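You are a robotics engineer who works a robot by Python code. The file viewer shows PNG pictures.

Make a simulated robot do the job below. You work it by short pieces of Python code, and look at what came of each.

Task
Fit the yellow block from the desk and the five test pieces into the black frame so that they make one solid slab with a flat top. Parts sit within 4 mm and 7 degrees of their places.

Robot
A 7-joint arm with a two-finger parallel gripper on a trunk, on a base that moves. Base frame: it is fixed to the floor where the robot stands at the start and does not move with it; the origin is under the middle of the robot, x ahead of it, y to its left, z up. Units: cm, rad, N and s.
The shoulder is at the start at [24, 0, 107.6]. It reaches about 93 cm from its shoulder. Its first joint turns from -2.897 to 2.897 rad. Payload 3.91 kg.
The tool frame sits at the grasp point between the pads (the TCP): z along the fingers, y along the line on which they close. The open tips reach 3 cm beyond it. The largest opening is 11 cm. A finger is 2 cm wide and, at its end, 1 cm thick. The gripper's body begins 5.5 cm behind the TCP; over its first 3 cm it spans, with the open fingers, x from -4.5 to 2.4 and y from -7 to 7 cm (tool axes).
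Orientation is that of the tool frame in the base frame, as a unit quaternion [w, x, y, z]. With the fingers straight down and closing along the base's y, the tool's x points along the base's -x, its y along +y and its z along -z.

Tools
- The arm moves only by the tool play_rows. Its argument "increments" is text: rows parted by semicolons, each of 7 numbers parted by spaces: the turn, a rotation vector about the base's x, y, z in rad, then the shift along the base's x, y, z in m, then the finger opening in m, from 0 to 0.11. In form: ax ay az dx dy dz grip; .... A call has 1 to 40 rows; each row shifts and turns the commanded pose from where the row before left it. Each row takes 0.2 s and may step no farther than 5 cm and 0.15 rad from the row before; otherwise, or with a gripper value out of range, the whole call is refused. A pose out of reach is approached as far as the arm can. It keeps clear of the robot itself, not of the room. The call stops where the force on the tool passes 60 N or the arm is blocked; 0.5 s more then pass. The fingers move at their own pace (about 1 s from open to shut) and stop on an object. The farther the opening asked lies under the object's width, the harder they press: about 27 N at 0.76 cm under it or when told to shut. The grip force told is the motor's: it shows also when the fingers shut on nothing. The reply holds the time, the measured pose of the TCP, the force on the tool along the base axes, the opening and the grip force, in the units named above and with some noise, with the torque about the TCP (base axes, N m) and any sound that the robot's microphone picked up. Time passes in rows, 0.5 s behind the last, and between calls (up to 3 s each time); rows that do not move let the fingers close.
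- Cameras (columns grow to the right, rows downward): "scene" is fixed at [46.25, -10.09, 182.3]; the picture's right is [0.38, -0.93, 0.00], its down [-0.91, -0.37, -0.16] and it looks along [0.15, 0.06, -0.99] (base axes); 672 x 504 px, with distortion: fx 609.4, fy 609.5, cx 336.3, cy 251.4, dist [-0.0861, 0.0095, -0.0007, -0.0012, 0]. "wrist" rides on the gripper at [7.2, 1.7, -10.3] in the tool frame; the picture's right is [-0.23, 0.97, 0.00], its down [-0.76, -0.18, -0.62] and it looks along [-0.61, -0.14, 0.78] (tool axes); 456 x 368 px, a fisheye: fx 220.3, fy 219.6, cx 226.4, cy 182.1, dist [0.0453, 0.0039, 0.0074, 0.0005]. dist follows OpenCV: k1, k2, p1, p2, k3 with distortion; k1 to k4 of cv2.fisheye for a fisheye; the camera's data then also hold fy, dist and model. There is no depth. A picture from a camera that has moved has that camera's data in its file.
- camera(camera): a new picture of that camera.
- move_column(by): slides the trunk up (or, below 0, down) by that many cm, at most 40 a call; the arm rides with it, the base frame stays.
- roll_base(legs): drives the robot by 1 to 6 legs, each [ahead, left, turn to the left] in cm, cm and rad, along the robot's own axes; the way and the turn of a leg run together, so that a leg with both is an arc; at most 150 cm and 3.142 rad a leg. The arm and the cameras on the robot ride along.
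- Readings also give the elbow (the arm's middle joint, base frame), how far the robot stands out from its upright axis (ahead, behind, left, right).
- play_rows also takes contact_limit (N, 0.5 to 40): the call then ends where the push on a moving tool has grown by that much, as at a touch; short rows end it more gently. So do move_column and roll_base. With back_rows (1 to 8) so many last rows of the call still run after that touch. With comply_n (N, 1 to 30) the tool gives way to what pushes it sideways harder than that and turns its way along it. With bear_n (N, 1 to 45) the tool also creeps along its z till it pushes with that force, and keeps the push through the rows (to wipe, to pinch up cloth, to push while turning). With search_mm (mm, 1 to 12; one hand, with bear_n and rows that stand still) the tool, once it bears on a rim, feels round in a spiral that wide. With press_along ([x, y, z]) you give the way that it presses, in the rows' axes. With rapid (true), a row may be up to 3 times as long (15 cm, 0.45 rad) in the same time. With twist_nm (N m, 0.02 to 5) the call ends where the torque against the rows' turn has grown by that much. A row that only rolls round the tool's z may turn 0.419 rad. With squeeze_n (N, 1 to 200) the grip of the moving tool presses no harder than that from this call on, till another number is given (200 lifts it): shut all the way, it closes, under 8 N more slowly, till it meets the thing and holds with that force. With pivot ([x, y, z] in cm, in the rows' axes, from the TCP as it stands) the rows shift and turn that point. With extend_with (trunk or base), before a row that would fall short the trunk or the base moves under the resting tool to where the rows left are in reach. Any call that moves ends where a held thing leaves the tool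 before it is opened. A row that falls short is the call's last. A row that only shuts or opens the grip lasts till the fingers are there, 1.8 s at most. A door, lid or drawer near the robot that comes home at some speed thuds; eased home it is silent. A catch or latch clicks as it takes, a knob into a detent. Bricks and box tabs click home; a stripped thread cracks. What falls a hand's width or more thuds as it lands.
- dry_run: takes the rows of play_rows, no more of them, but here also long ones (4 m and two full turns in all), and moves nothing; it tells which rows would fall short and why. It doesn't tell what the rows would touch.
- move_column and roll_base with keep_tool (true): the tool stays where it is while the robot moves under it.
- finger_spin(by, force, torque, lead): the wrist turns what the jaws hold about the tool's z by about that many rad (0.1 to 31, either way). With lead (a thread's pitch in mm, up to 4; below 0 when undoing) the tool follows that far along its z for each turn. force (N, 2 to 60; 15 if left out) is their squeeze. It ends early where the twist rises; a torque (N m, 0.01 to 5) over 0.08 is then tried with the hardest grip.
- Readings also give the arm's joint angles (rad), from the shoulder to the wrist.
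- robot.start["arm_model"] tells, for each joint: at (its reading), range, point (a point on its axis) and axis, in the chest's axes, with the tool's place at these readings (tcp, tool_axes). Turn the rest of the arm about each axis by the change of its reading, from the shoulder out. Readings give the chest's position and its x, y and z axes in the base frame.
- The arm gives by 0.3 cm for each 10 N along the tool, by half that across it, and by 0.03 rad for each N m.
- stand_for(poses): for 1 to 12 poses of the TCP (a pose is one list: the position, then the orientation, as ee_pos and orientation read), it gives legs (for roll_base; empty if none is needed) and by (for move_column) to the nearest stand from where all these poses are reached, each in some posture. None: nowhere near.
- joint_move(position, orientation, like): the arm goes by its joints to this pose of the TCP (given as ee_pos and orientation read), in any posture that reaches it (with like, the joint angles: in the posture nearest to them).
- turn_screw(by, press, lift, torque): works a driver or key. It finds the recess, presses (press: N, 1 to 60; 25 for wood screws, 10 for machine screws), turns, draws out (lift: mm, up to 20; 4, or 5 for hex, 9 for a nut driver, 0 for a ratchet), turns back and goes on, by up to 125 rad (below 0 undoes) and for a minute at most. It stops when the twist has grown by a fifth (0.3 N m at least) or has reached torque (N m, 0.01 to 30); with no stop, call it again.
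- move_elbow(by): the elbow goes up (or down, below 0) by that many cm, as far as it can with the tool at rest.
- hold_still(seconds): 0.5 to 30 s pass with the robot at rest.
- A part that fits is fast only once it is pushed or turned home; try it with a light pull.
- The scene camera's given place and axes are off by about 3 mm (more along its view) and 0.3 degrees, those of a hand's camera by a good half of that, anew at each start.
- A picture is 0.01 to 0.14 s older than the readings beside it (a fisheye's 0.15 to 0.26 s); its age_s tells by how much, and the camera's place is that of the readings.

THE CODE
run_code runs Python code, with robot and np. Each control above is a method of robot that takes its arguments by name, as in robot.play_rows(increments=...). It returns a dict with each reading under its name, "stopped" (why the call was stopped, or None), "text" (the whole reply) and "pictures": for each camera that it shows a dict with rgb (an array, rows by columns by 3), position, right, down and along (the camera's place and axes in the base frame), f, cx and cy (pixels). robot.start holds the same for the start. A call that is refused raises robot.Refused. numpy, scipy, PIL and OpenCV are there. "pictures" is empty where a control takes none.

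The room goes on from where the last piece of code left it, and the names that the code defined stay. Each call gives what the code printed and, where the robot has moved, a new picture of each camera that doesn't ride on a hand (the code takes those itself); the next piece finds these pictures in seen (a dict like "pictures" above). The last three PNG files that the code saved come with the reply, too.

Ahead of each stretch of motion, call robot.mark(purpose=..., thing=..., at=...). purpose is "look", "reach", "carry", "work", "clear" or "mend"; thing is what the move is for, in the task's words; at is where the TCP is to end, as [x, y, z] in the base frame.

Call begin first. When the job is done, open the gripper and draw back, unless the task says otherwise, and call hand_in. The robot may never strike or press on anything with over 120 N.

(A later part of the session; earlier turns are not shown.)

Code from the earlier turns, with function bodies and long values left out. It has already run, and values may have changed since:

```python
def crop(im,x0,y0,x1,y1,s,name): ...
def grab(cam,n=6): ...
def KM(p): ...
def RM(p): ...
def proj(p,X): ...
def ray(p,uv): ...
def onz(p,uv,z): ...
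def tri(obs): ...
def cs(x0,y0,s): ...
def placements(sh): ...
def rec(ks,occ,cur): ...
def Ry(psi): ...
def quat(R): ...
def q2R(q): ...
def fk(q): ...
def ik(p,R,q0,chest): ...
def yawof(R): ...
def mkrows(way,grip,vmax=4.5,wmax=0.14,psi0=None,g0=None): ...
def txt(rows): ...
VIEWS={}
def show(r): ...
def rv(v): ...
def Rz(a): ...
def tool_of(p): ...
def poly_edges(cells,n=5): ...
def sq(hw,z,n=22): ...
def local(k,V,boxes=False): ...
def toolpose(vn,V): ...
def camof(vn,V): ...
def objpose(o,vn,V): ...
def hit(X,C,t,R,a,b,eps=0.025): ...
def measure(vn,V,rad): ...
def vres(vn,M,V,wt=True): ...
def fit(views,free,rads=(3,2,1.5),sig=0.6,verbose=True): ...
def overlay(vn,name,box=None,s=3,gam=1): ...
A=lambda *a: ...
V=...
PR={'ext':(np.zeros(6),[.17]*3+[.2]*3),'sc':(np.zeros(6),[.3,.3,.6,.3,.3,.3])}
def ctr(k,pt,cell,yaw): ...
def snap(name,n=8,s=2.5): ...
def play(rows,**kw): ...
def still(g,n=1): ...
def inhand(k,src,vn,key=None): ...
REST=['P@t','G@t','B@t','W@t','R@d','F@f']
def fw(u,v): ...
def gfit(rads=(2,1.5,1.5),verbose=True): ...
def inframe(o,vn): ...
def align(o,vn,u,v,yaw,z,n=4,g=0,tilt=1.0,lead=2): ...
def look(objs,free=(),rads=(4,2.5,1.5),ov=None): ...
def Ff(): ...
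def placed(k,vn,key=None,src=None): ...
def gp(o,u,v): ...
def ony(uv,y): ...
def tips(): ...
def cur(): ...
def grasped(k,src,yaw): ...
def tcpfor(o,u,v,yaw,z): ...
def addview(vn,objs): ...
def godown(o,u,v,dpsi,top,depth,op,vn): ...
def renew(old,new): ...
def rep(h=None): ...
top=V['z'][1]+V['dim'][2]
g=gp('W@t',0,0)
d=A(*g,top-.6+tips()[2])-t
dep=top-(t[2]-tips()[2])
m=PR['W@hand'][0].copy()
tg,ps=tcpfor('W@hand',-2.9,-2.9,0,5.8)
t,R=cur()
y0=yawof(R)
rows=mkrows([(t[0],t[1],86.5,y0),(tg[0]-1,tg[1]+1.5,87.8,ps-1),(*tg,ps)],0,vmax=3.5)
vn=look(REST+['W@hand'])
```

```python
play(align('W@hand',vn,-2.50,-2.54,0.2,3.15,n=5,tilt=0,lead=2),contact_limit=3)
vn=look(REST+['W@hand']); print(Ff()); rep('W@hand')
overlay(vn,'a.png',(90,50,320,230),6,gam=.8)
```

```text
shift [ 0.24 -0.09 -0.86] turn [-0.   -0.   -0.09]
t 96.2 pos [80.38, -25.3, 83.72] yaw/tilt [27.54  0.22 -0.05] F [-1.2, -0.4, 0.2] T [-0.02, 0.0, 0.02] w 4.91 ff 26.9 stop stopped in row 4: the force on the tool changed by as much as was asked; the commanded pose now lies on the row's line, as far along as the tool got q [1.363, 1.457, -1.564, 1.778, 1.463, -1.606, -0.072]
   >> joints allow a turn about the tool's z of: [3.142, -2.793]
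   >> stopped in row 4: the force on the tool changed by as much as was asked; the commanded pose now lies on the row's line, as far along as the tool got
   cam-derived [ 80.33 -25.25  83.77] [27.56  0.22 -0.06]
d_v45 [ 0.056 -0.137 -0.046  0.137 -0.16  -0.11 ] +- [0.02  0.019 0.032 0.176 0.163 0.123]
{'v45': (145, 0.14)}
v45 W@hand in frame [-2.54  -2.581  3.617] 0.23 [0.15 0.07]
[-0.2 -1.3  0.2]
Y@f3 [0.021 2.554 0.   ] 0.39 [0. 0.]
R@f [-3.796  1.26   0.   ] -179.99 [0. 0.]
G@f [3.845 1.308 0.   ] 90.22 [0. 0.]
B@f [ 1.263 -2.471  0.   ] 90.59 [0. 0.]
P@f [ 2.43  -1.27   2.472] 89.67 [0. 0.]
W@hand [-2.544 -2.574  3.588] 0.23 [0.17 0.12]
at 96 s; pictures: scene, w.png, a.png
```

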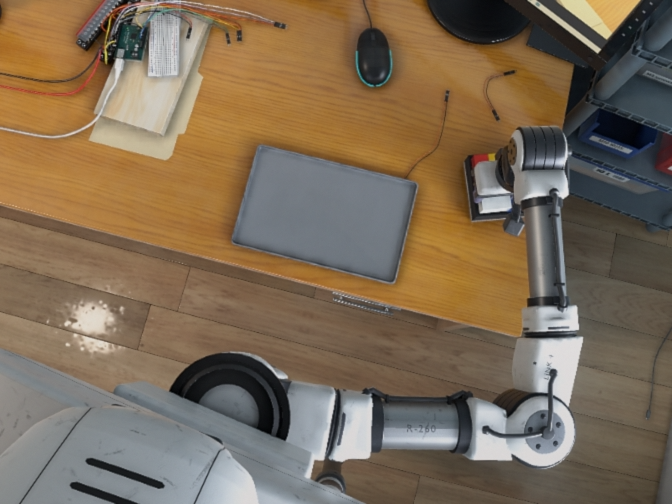

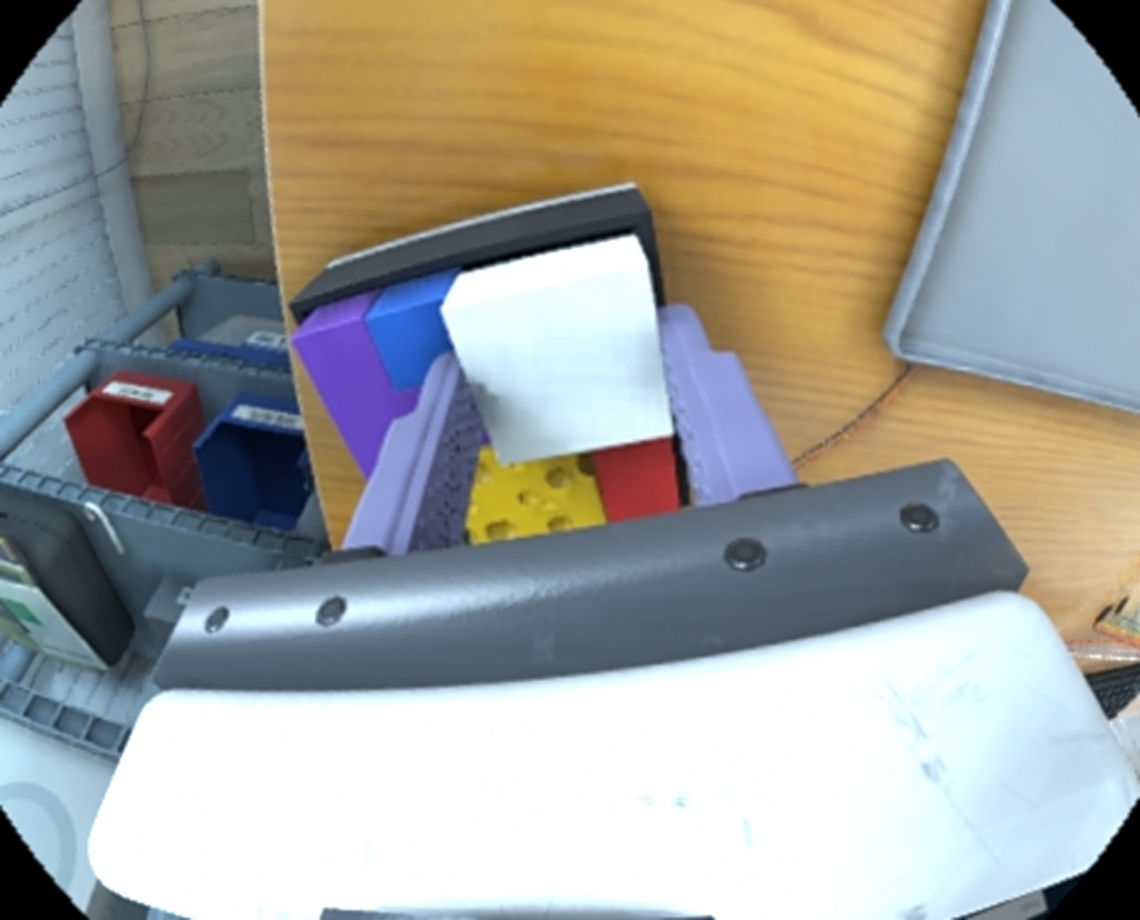

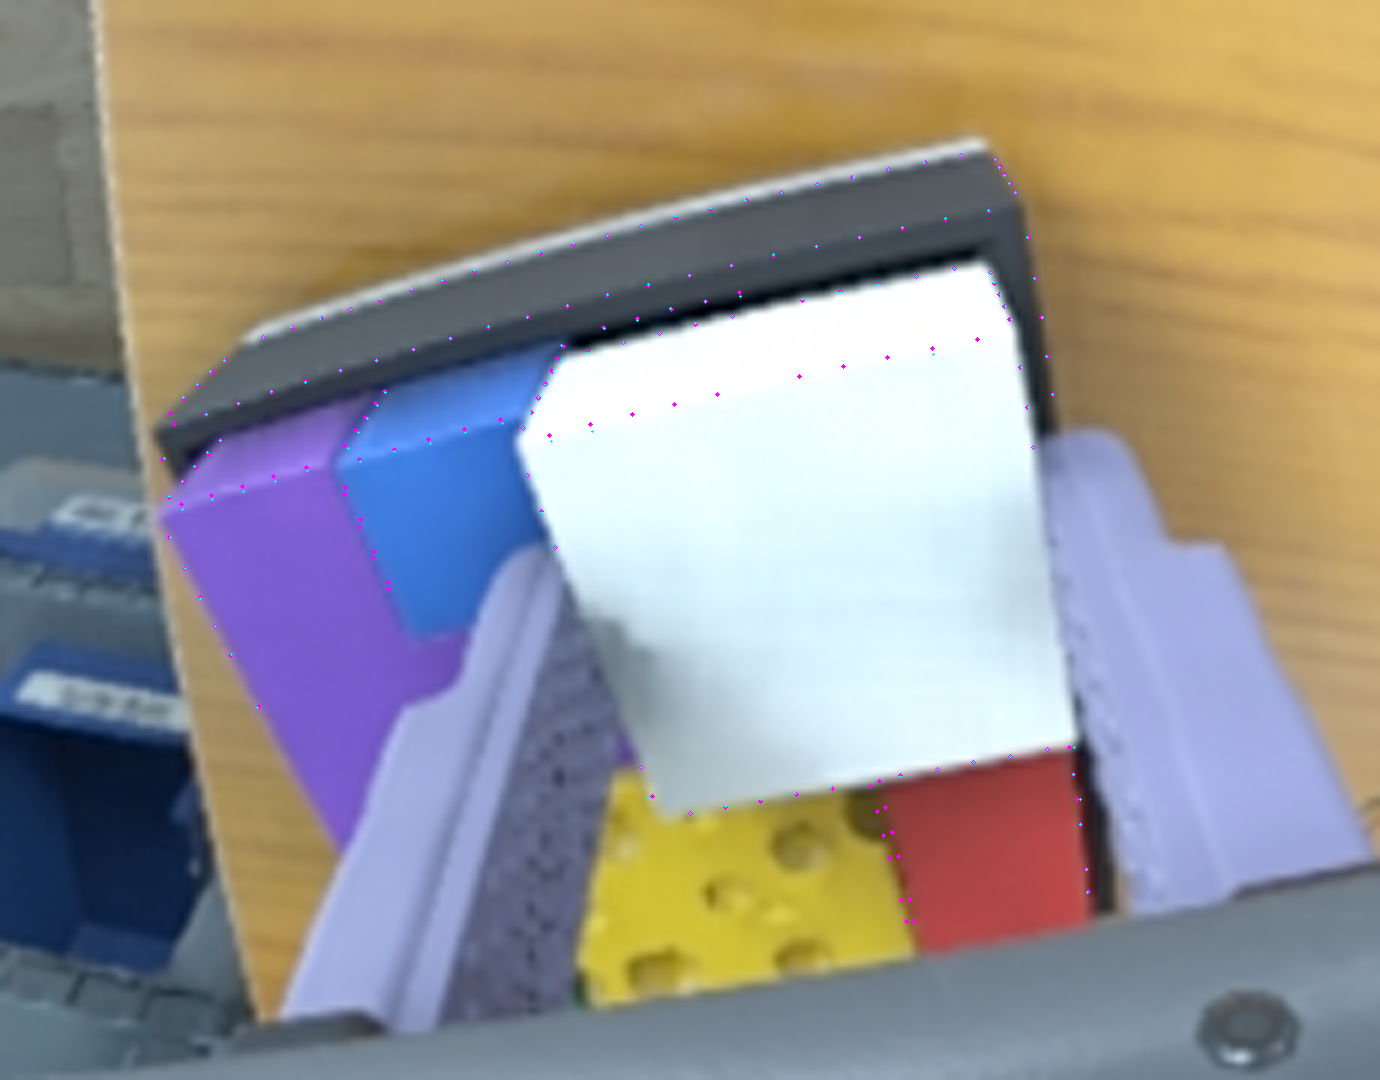

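```python
REST.append(placed('W',vn))
t,_=cur()
robot.mark(purpose='clear',thing='white test piece',at=[round(t[0],1),round(t[1],1),round(t[2]+3,1)])
play(still(5.5)+[[0,0,0,0,0,d/100,.07] for d in (.7,1.4,.9)])
for a,b in (('Y@f3','Y@f4'),('R@f','R@f2'),('G@f','G@f2'),('B@f','B@f2'),('P@f','P@f2')): renew(a,b)
vn=look(REST,[o for o in REST if o[0]!='F']); rep()
overlay(vn,'a.png',(90,50,320,230),6,gam=.8)
```

```text
t 97.6 pos [80.2, -25.22, 86.89] yaw/tilt [27.54  0.22 -0.05] F [-0.5, -0.6, -0.4] T [-0.01, 0.02, 0.01] w 7.01 ff 0.0 stop None q [1.365, 1.489, -1.511, 1.785, 1.503, -1.649, -0.068]
   >> joints allow a turn about the tool's z of: [3.142, -2.793]
   cam-derived [ 80.28 -25.3   86.86] [27.52  0.13 -0.05]
d_v46 [-0.021  0.053 -0.146  0.055  0.074  0.076] +- [0.028 0.029 0.044 0.177 0.167 0.126]
Y@f4 [ 85.984 -25.324 -62.552] +- [0.072 0.093 0.681]
R@f2 [ 83.102 -22.485 117.029] +- [0.045 0.03  0.531]
G@f2 [ 86.64  -29.317  27.255] +- [0.059 0.059 0.662]
B@f2 [ 82.022 -28.669  27.544] +- [0.036 0.033 0.648]
P@f2 [ 83.765 -29.278  27.07 ] +- [0.037 0.033 0.594]
W@f [ 80.242 -25.382 -62.8  ] +- [0.025 0.021 0.423]
{'v46': (165, 0.13)}
Y@f4 [0.025 2.555 0.   ] 0.34 [0. 0.]
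R@f2 [-3.819  1.285  0.   ] 179.93 [0. 0.]
G@f2 [3.897 1.321 0.   ] 90.18 [0. 0.]
B@f2 [ 1.197 -2.488  0.   ] 90.43 [0. 0.]
P@f2 [ 2.55  -1.231  2.471] 89.98 [0. 0.]
W@f [-2.549 -2.573  2.471] 0.16 [0. 0.]
at 98 s; pictures: scene, w.png, a.png
```

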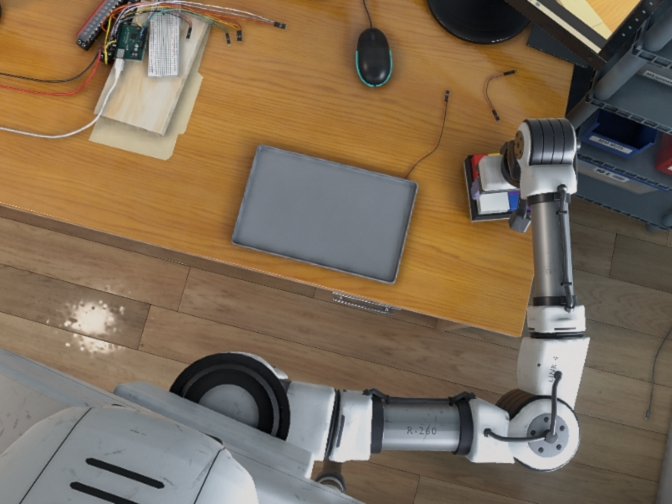

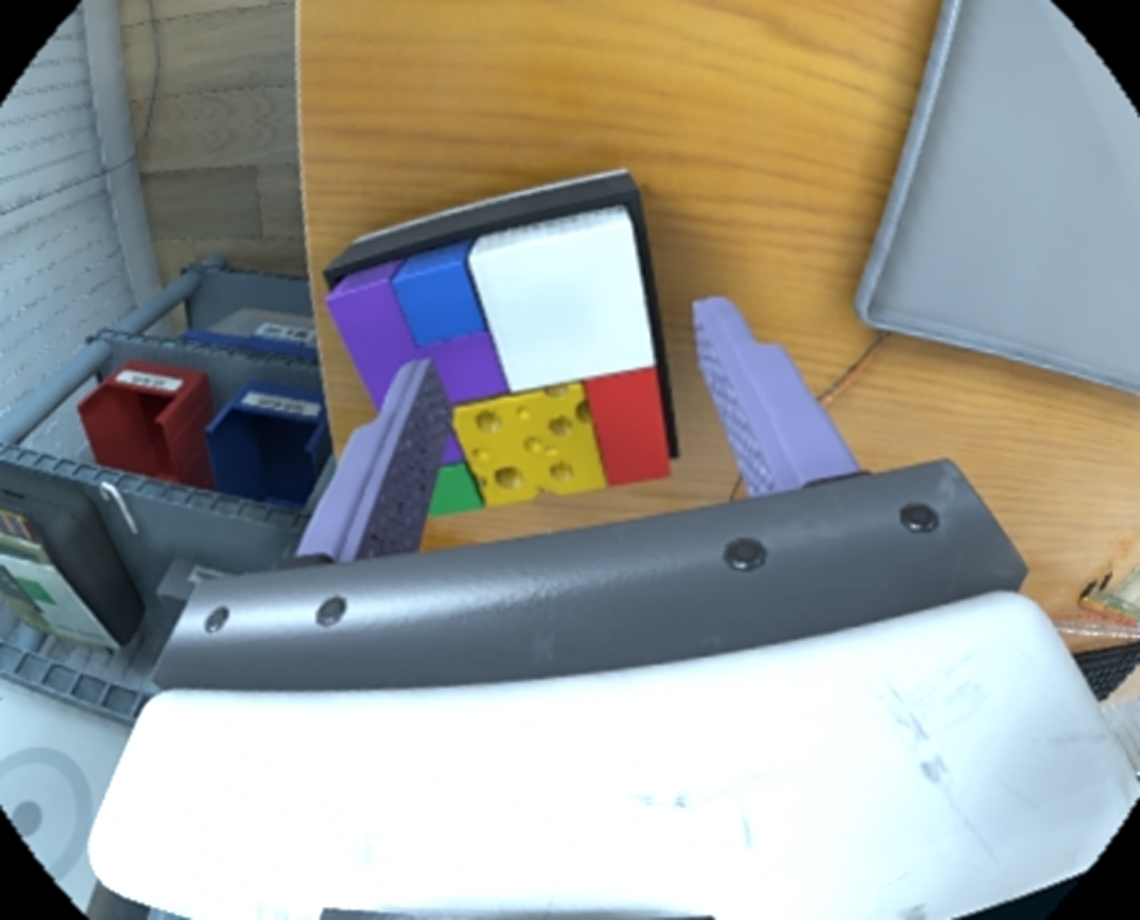

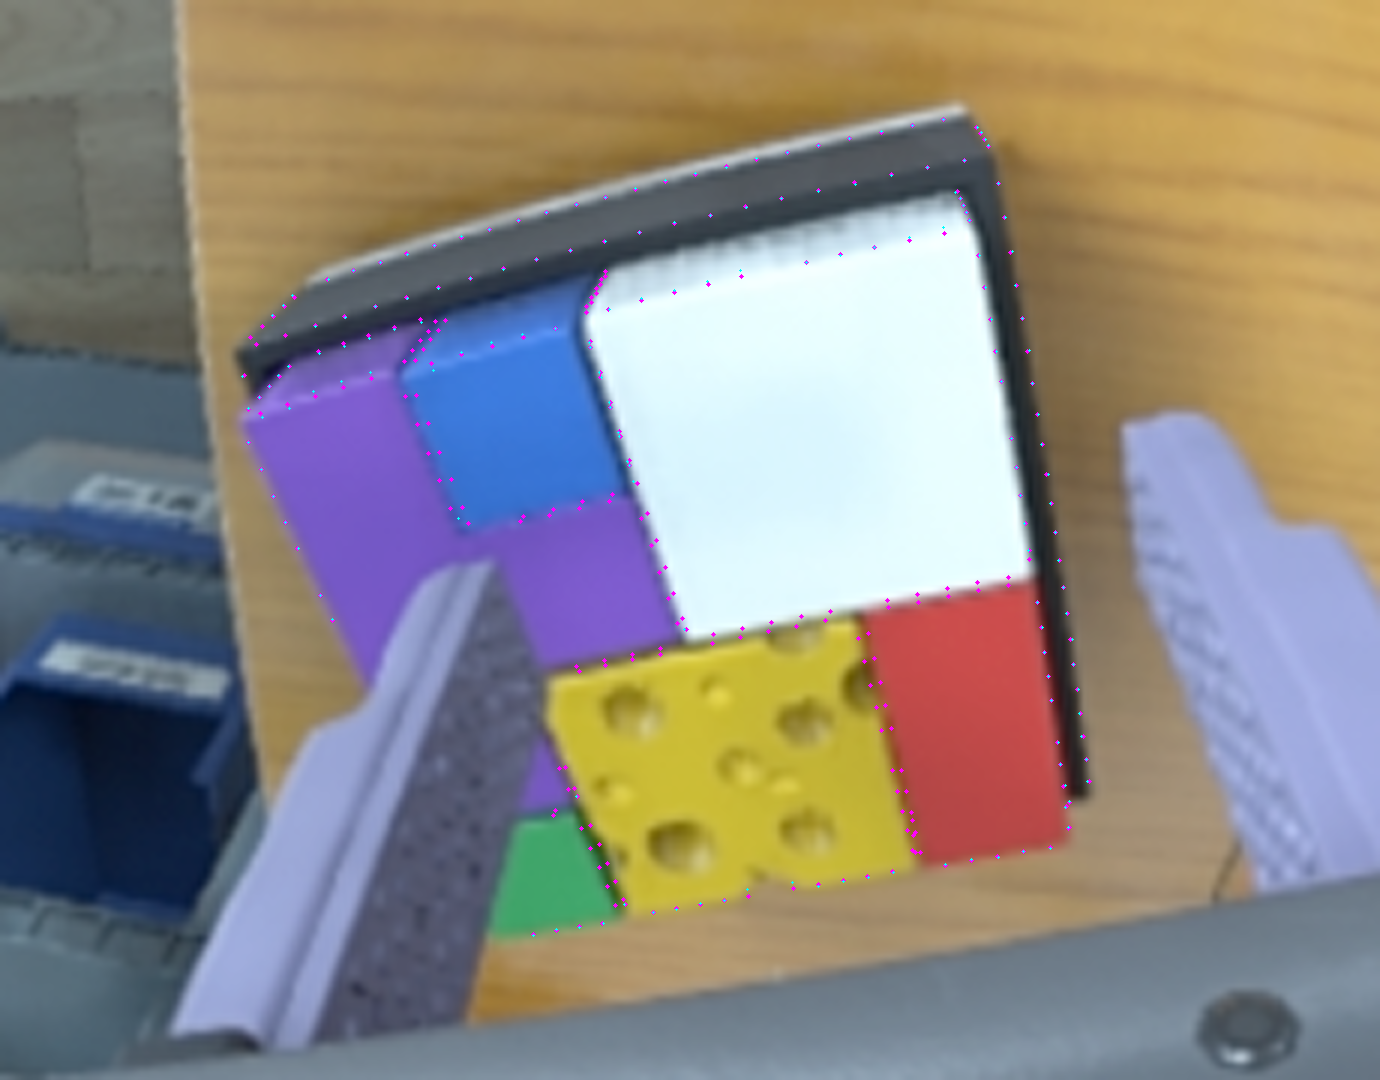

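```python
robot.mark(purpose='clear',thing='black frame',at=[69,-33,96])
play(mkrows([(78,-27,93,27),(69,-33,96,27)],11))
vn=look(REST); rep()
u=proj(camof(vn,V),A(*V['F@f'][:2],79))[0].astype(int)
crop(VIEWS[vn]['rgb'],u[0]-60,u[1]-50,u[0]+60,u[1]+50,9,'w.png')
S2=grab('scene',10); crop(S2['rgb'],450,135,560,240,8,'a.png')
```

```text
t 99.3 pos [69.04, -32.99, 96.15] yaw/tilt [27.18  0.   -0.  ] F [-0.2, 0.0, 0.3] T [-0.01, -0.01, 0.01] w 11.02 ff 0.1 stop None q [1.707, 1.646, -1.386, 1.936, 1.707, -1.717, -0.232]
   >> joints allow a turn about the tool's z of: [3.316, -2.793]
   cam-derived [ 69.06 -32.97  96.14] [27.17  0.01  0.01]
d_v47 [ 0.074 -0.017 -0.12  -0.028  0.064  0.276] +- [0.064 0.068 0.077 0.168 0.164 0.205]
{'v47': (137, 0.24)}
Y@f4 [0.026 2.562 0.   ] 0.35 [0. 0.]
R@f2 [-3.823  1.294  0.   ] 179.93 [0. 0.]
G@f2 [3.906 1.339 0.   ] 90.15 [0. 0.]
B@f2 [ 1.188 -2.499  0.   ] 90.43 [0. 0.]
P@f2 [ 2.583 -1.225  2.47 ] 89.74 [0. 0.]
W@f [-2.554 -2.593  2.47 ] 0.06 [0. 0.]
at 99 s; pictures: scene, w.png, a.png
```

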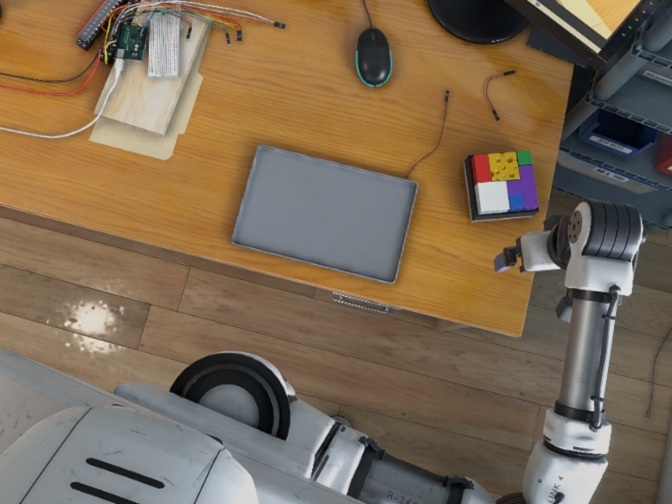

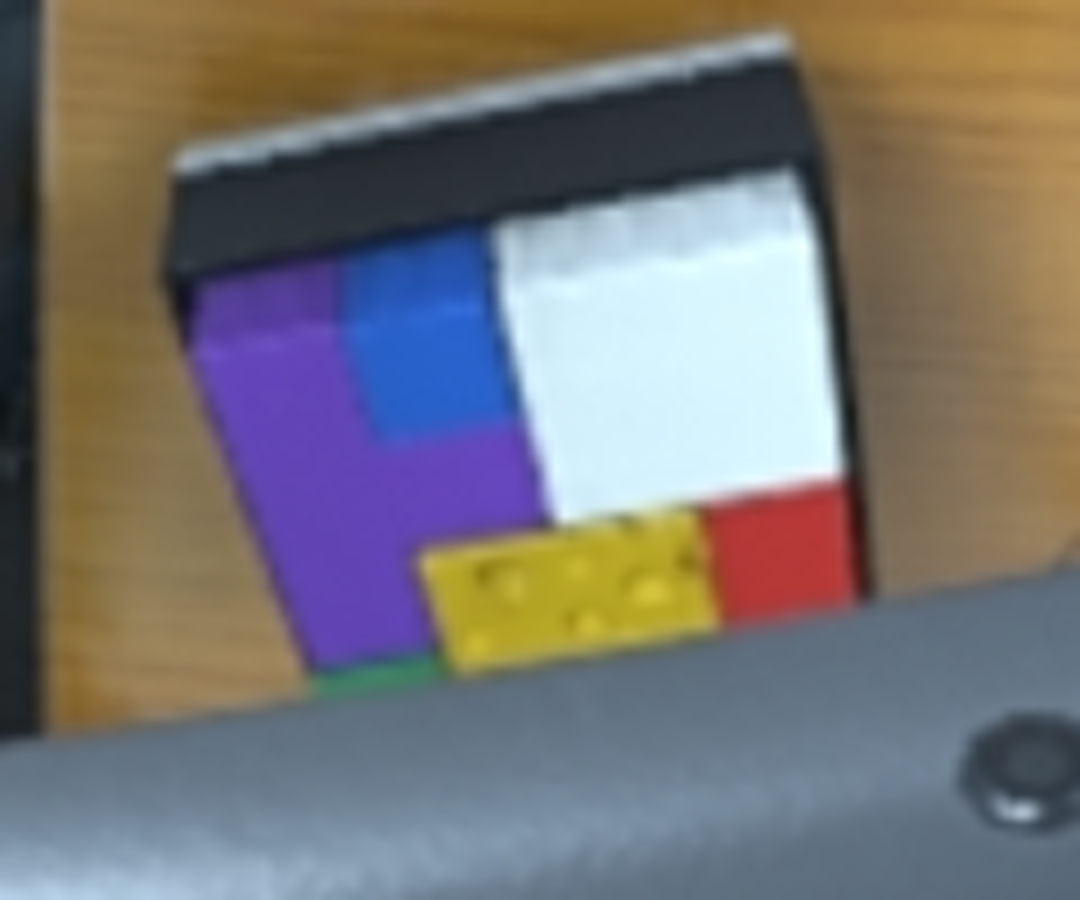

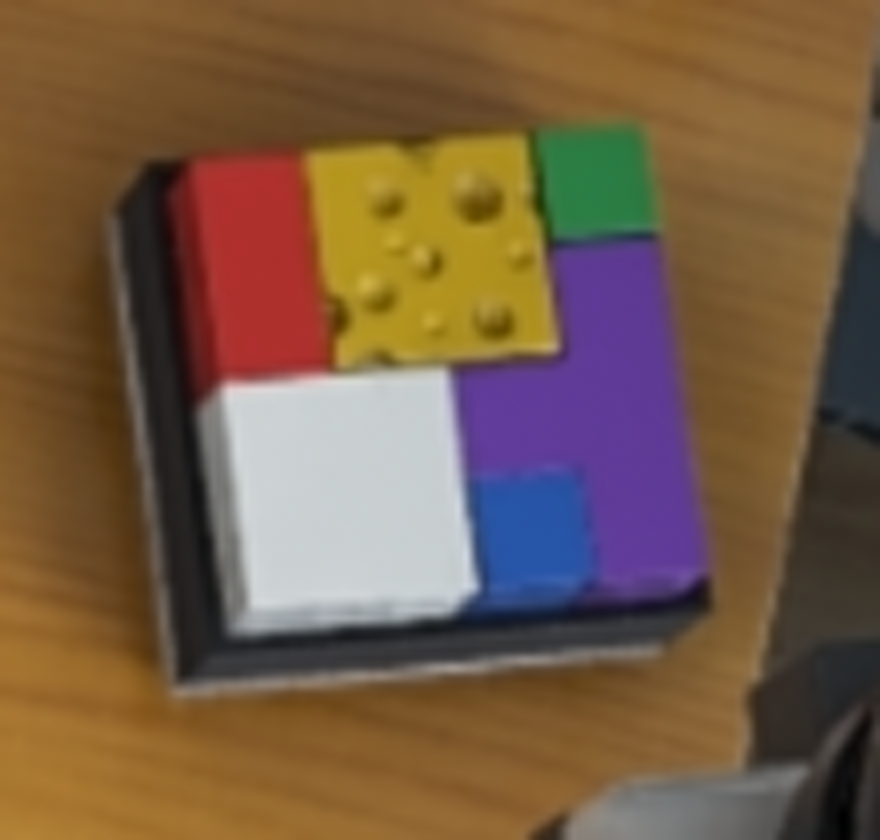

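Request:
hand_in()

```text
Handed in.
```

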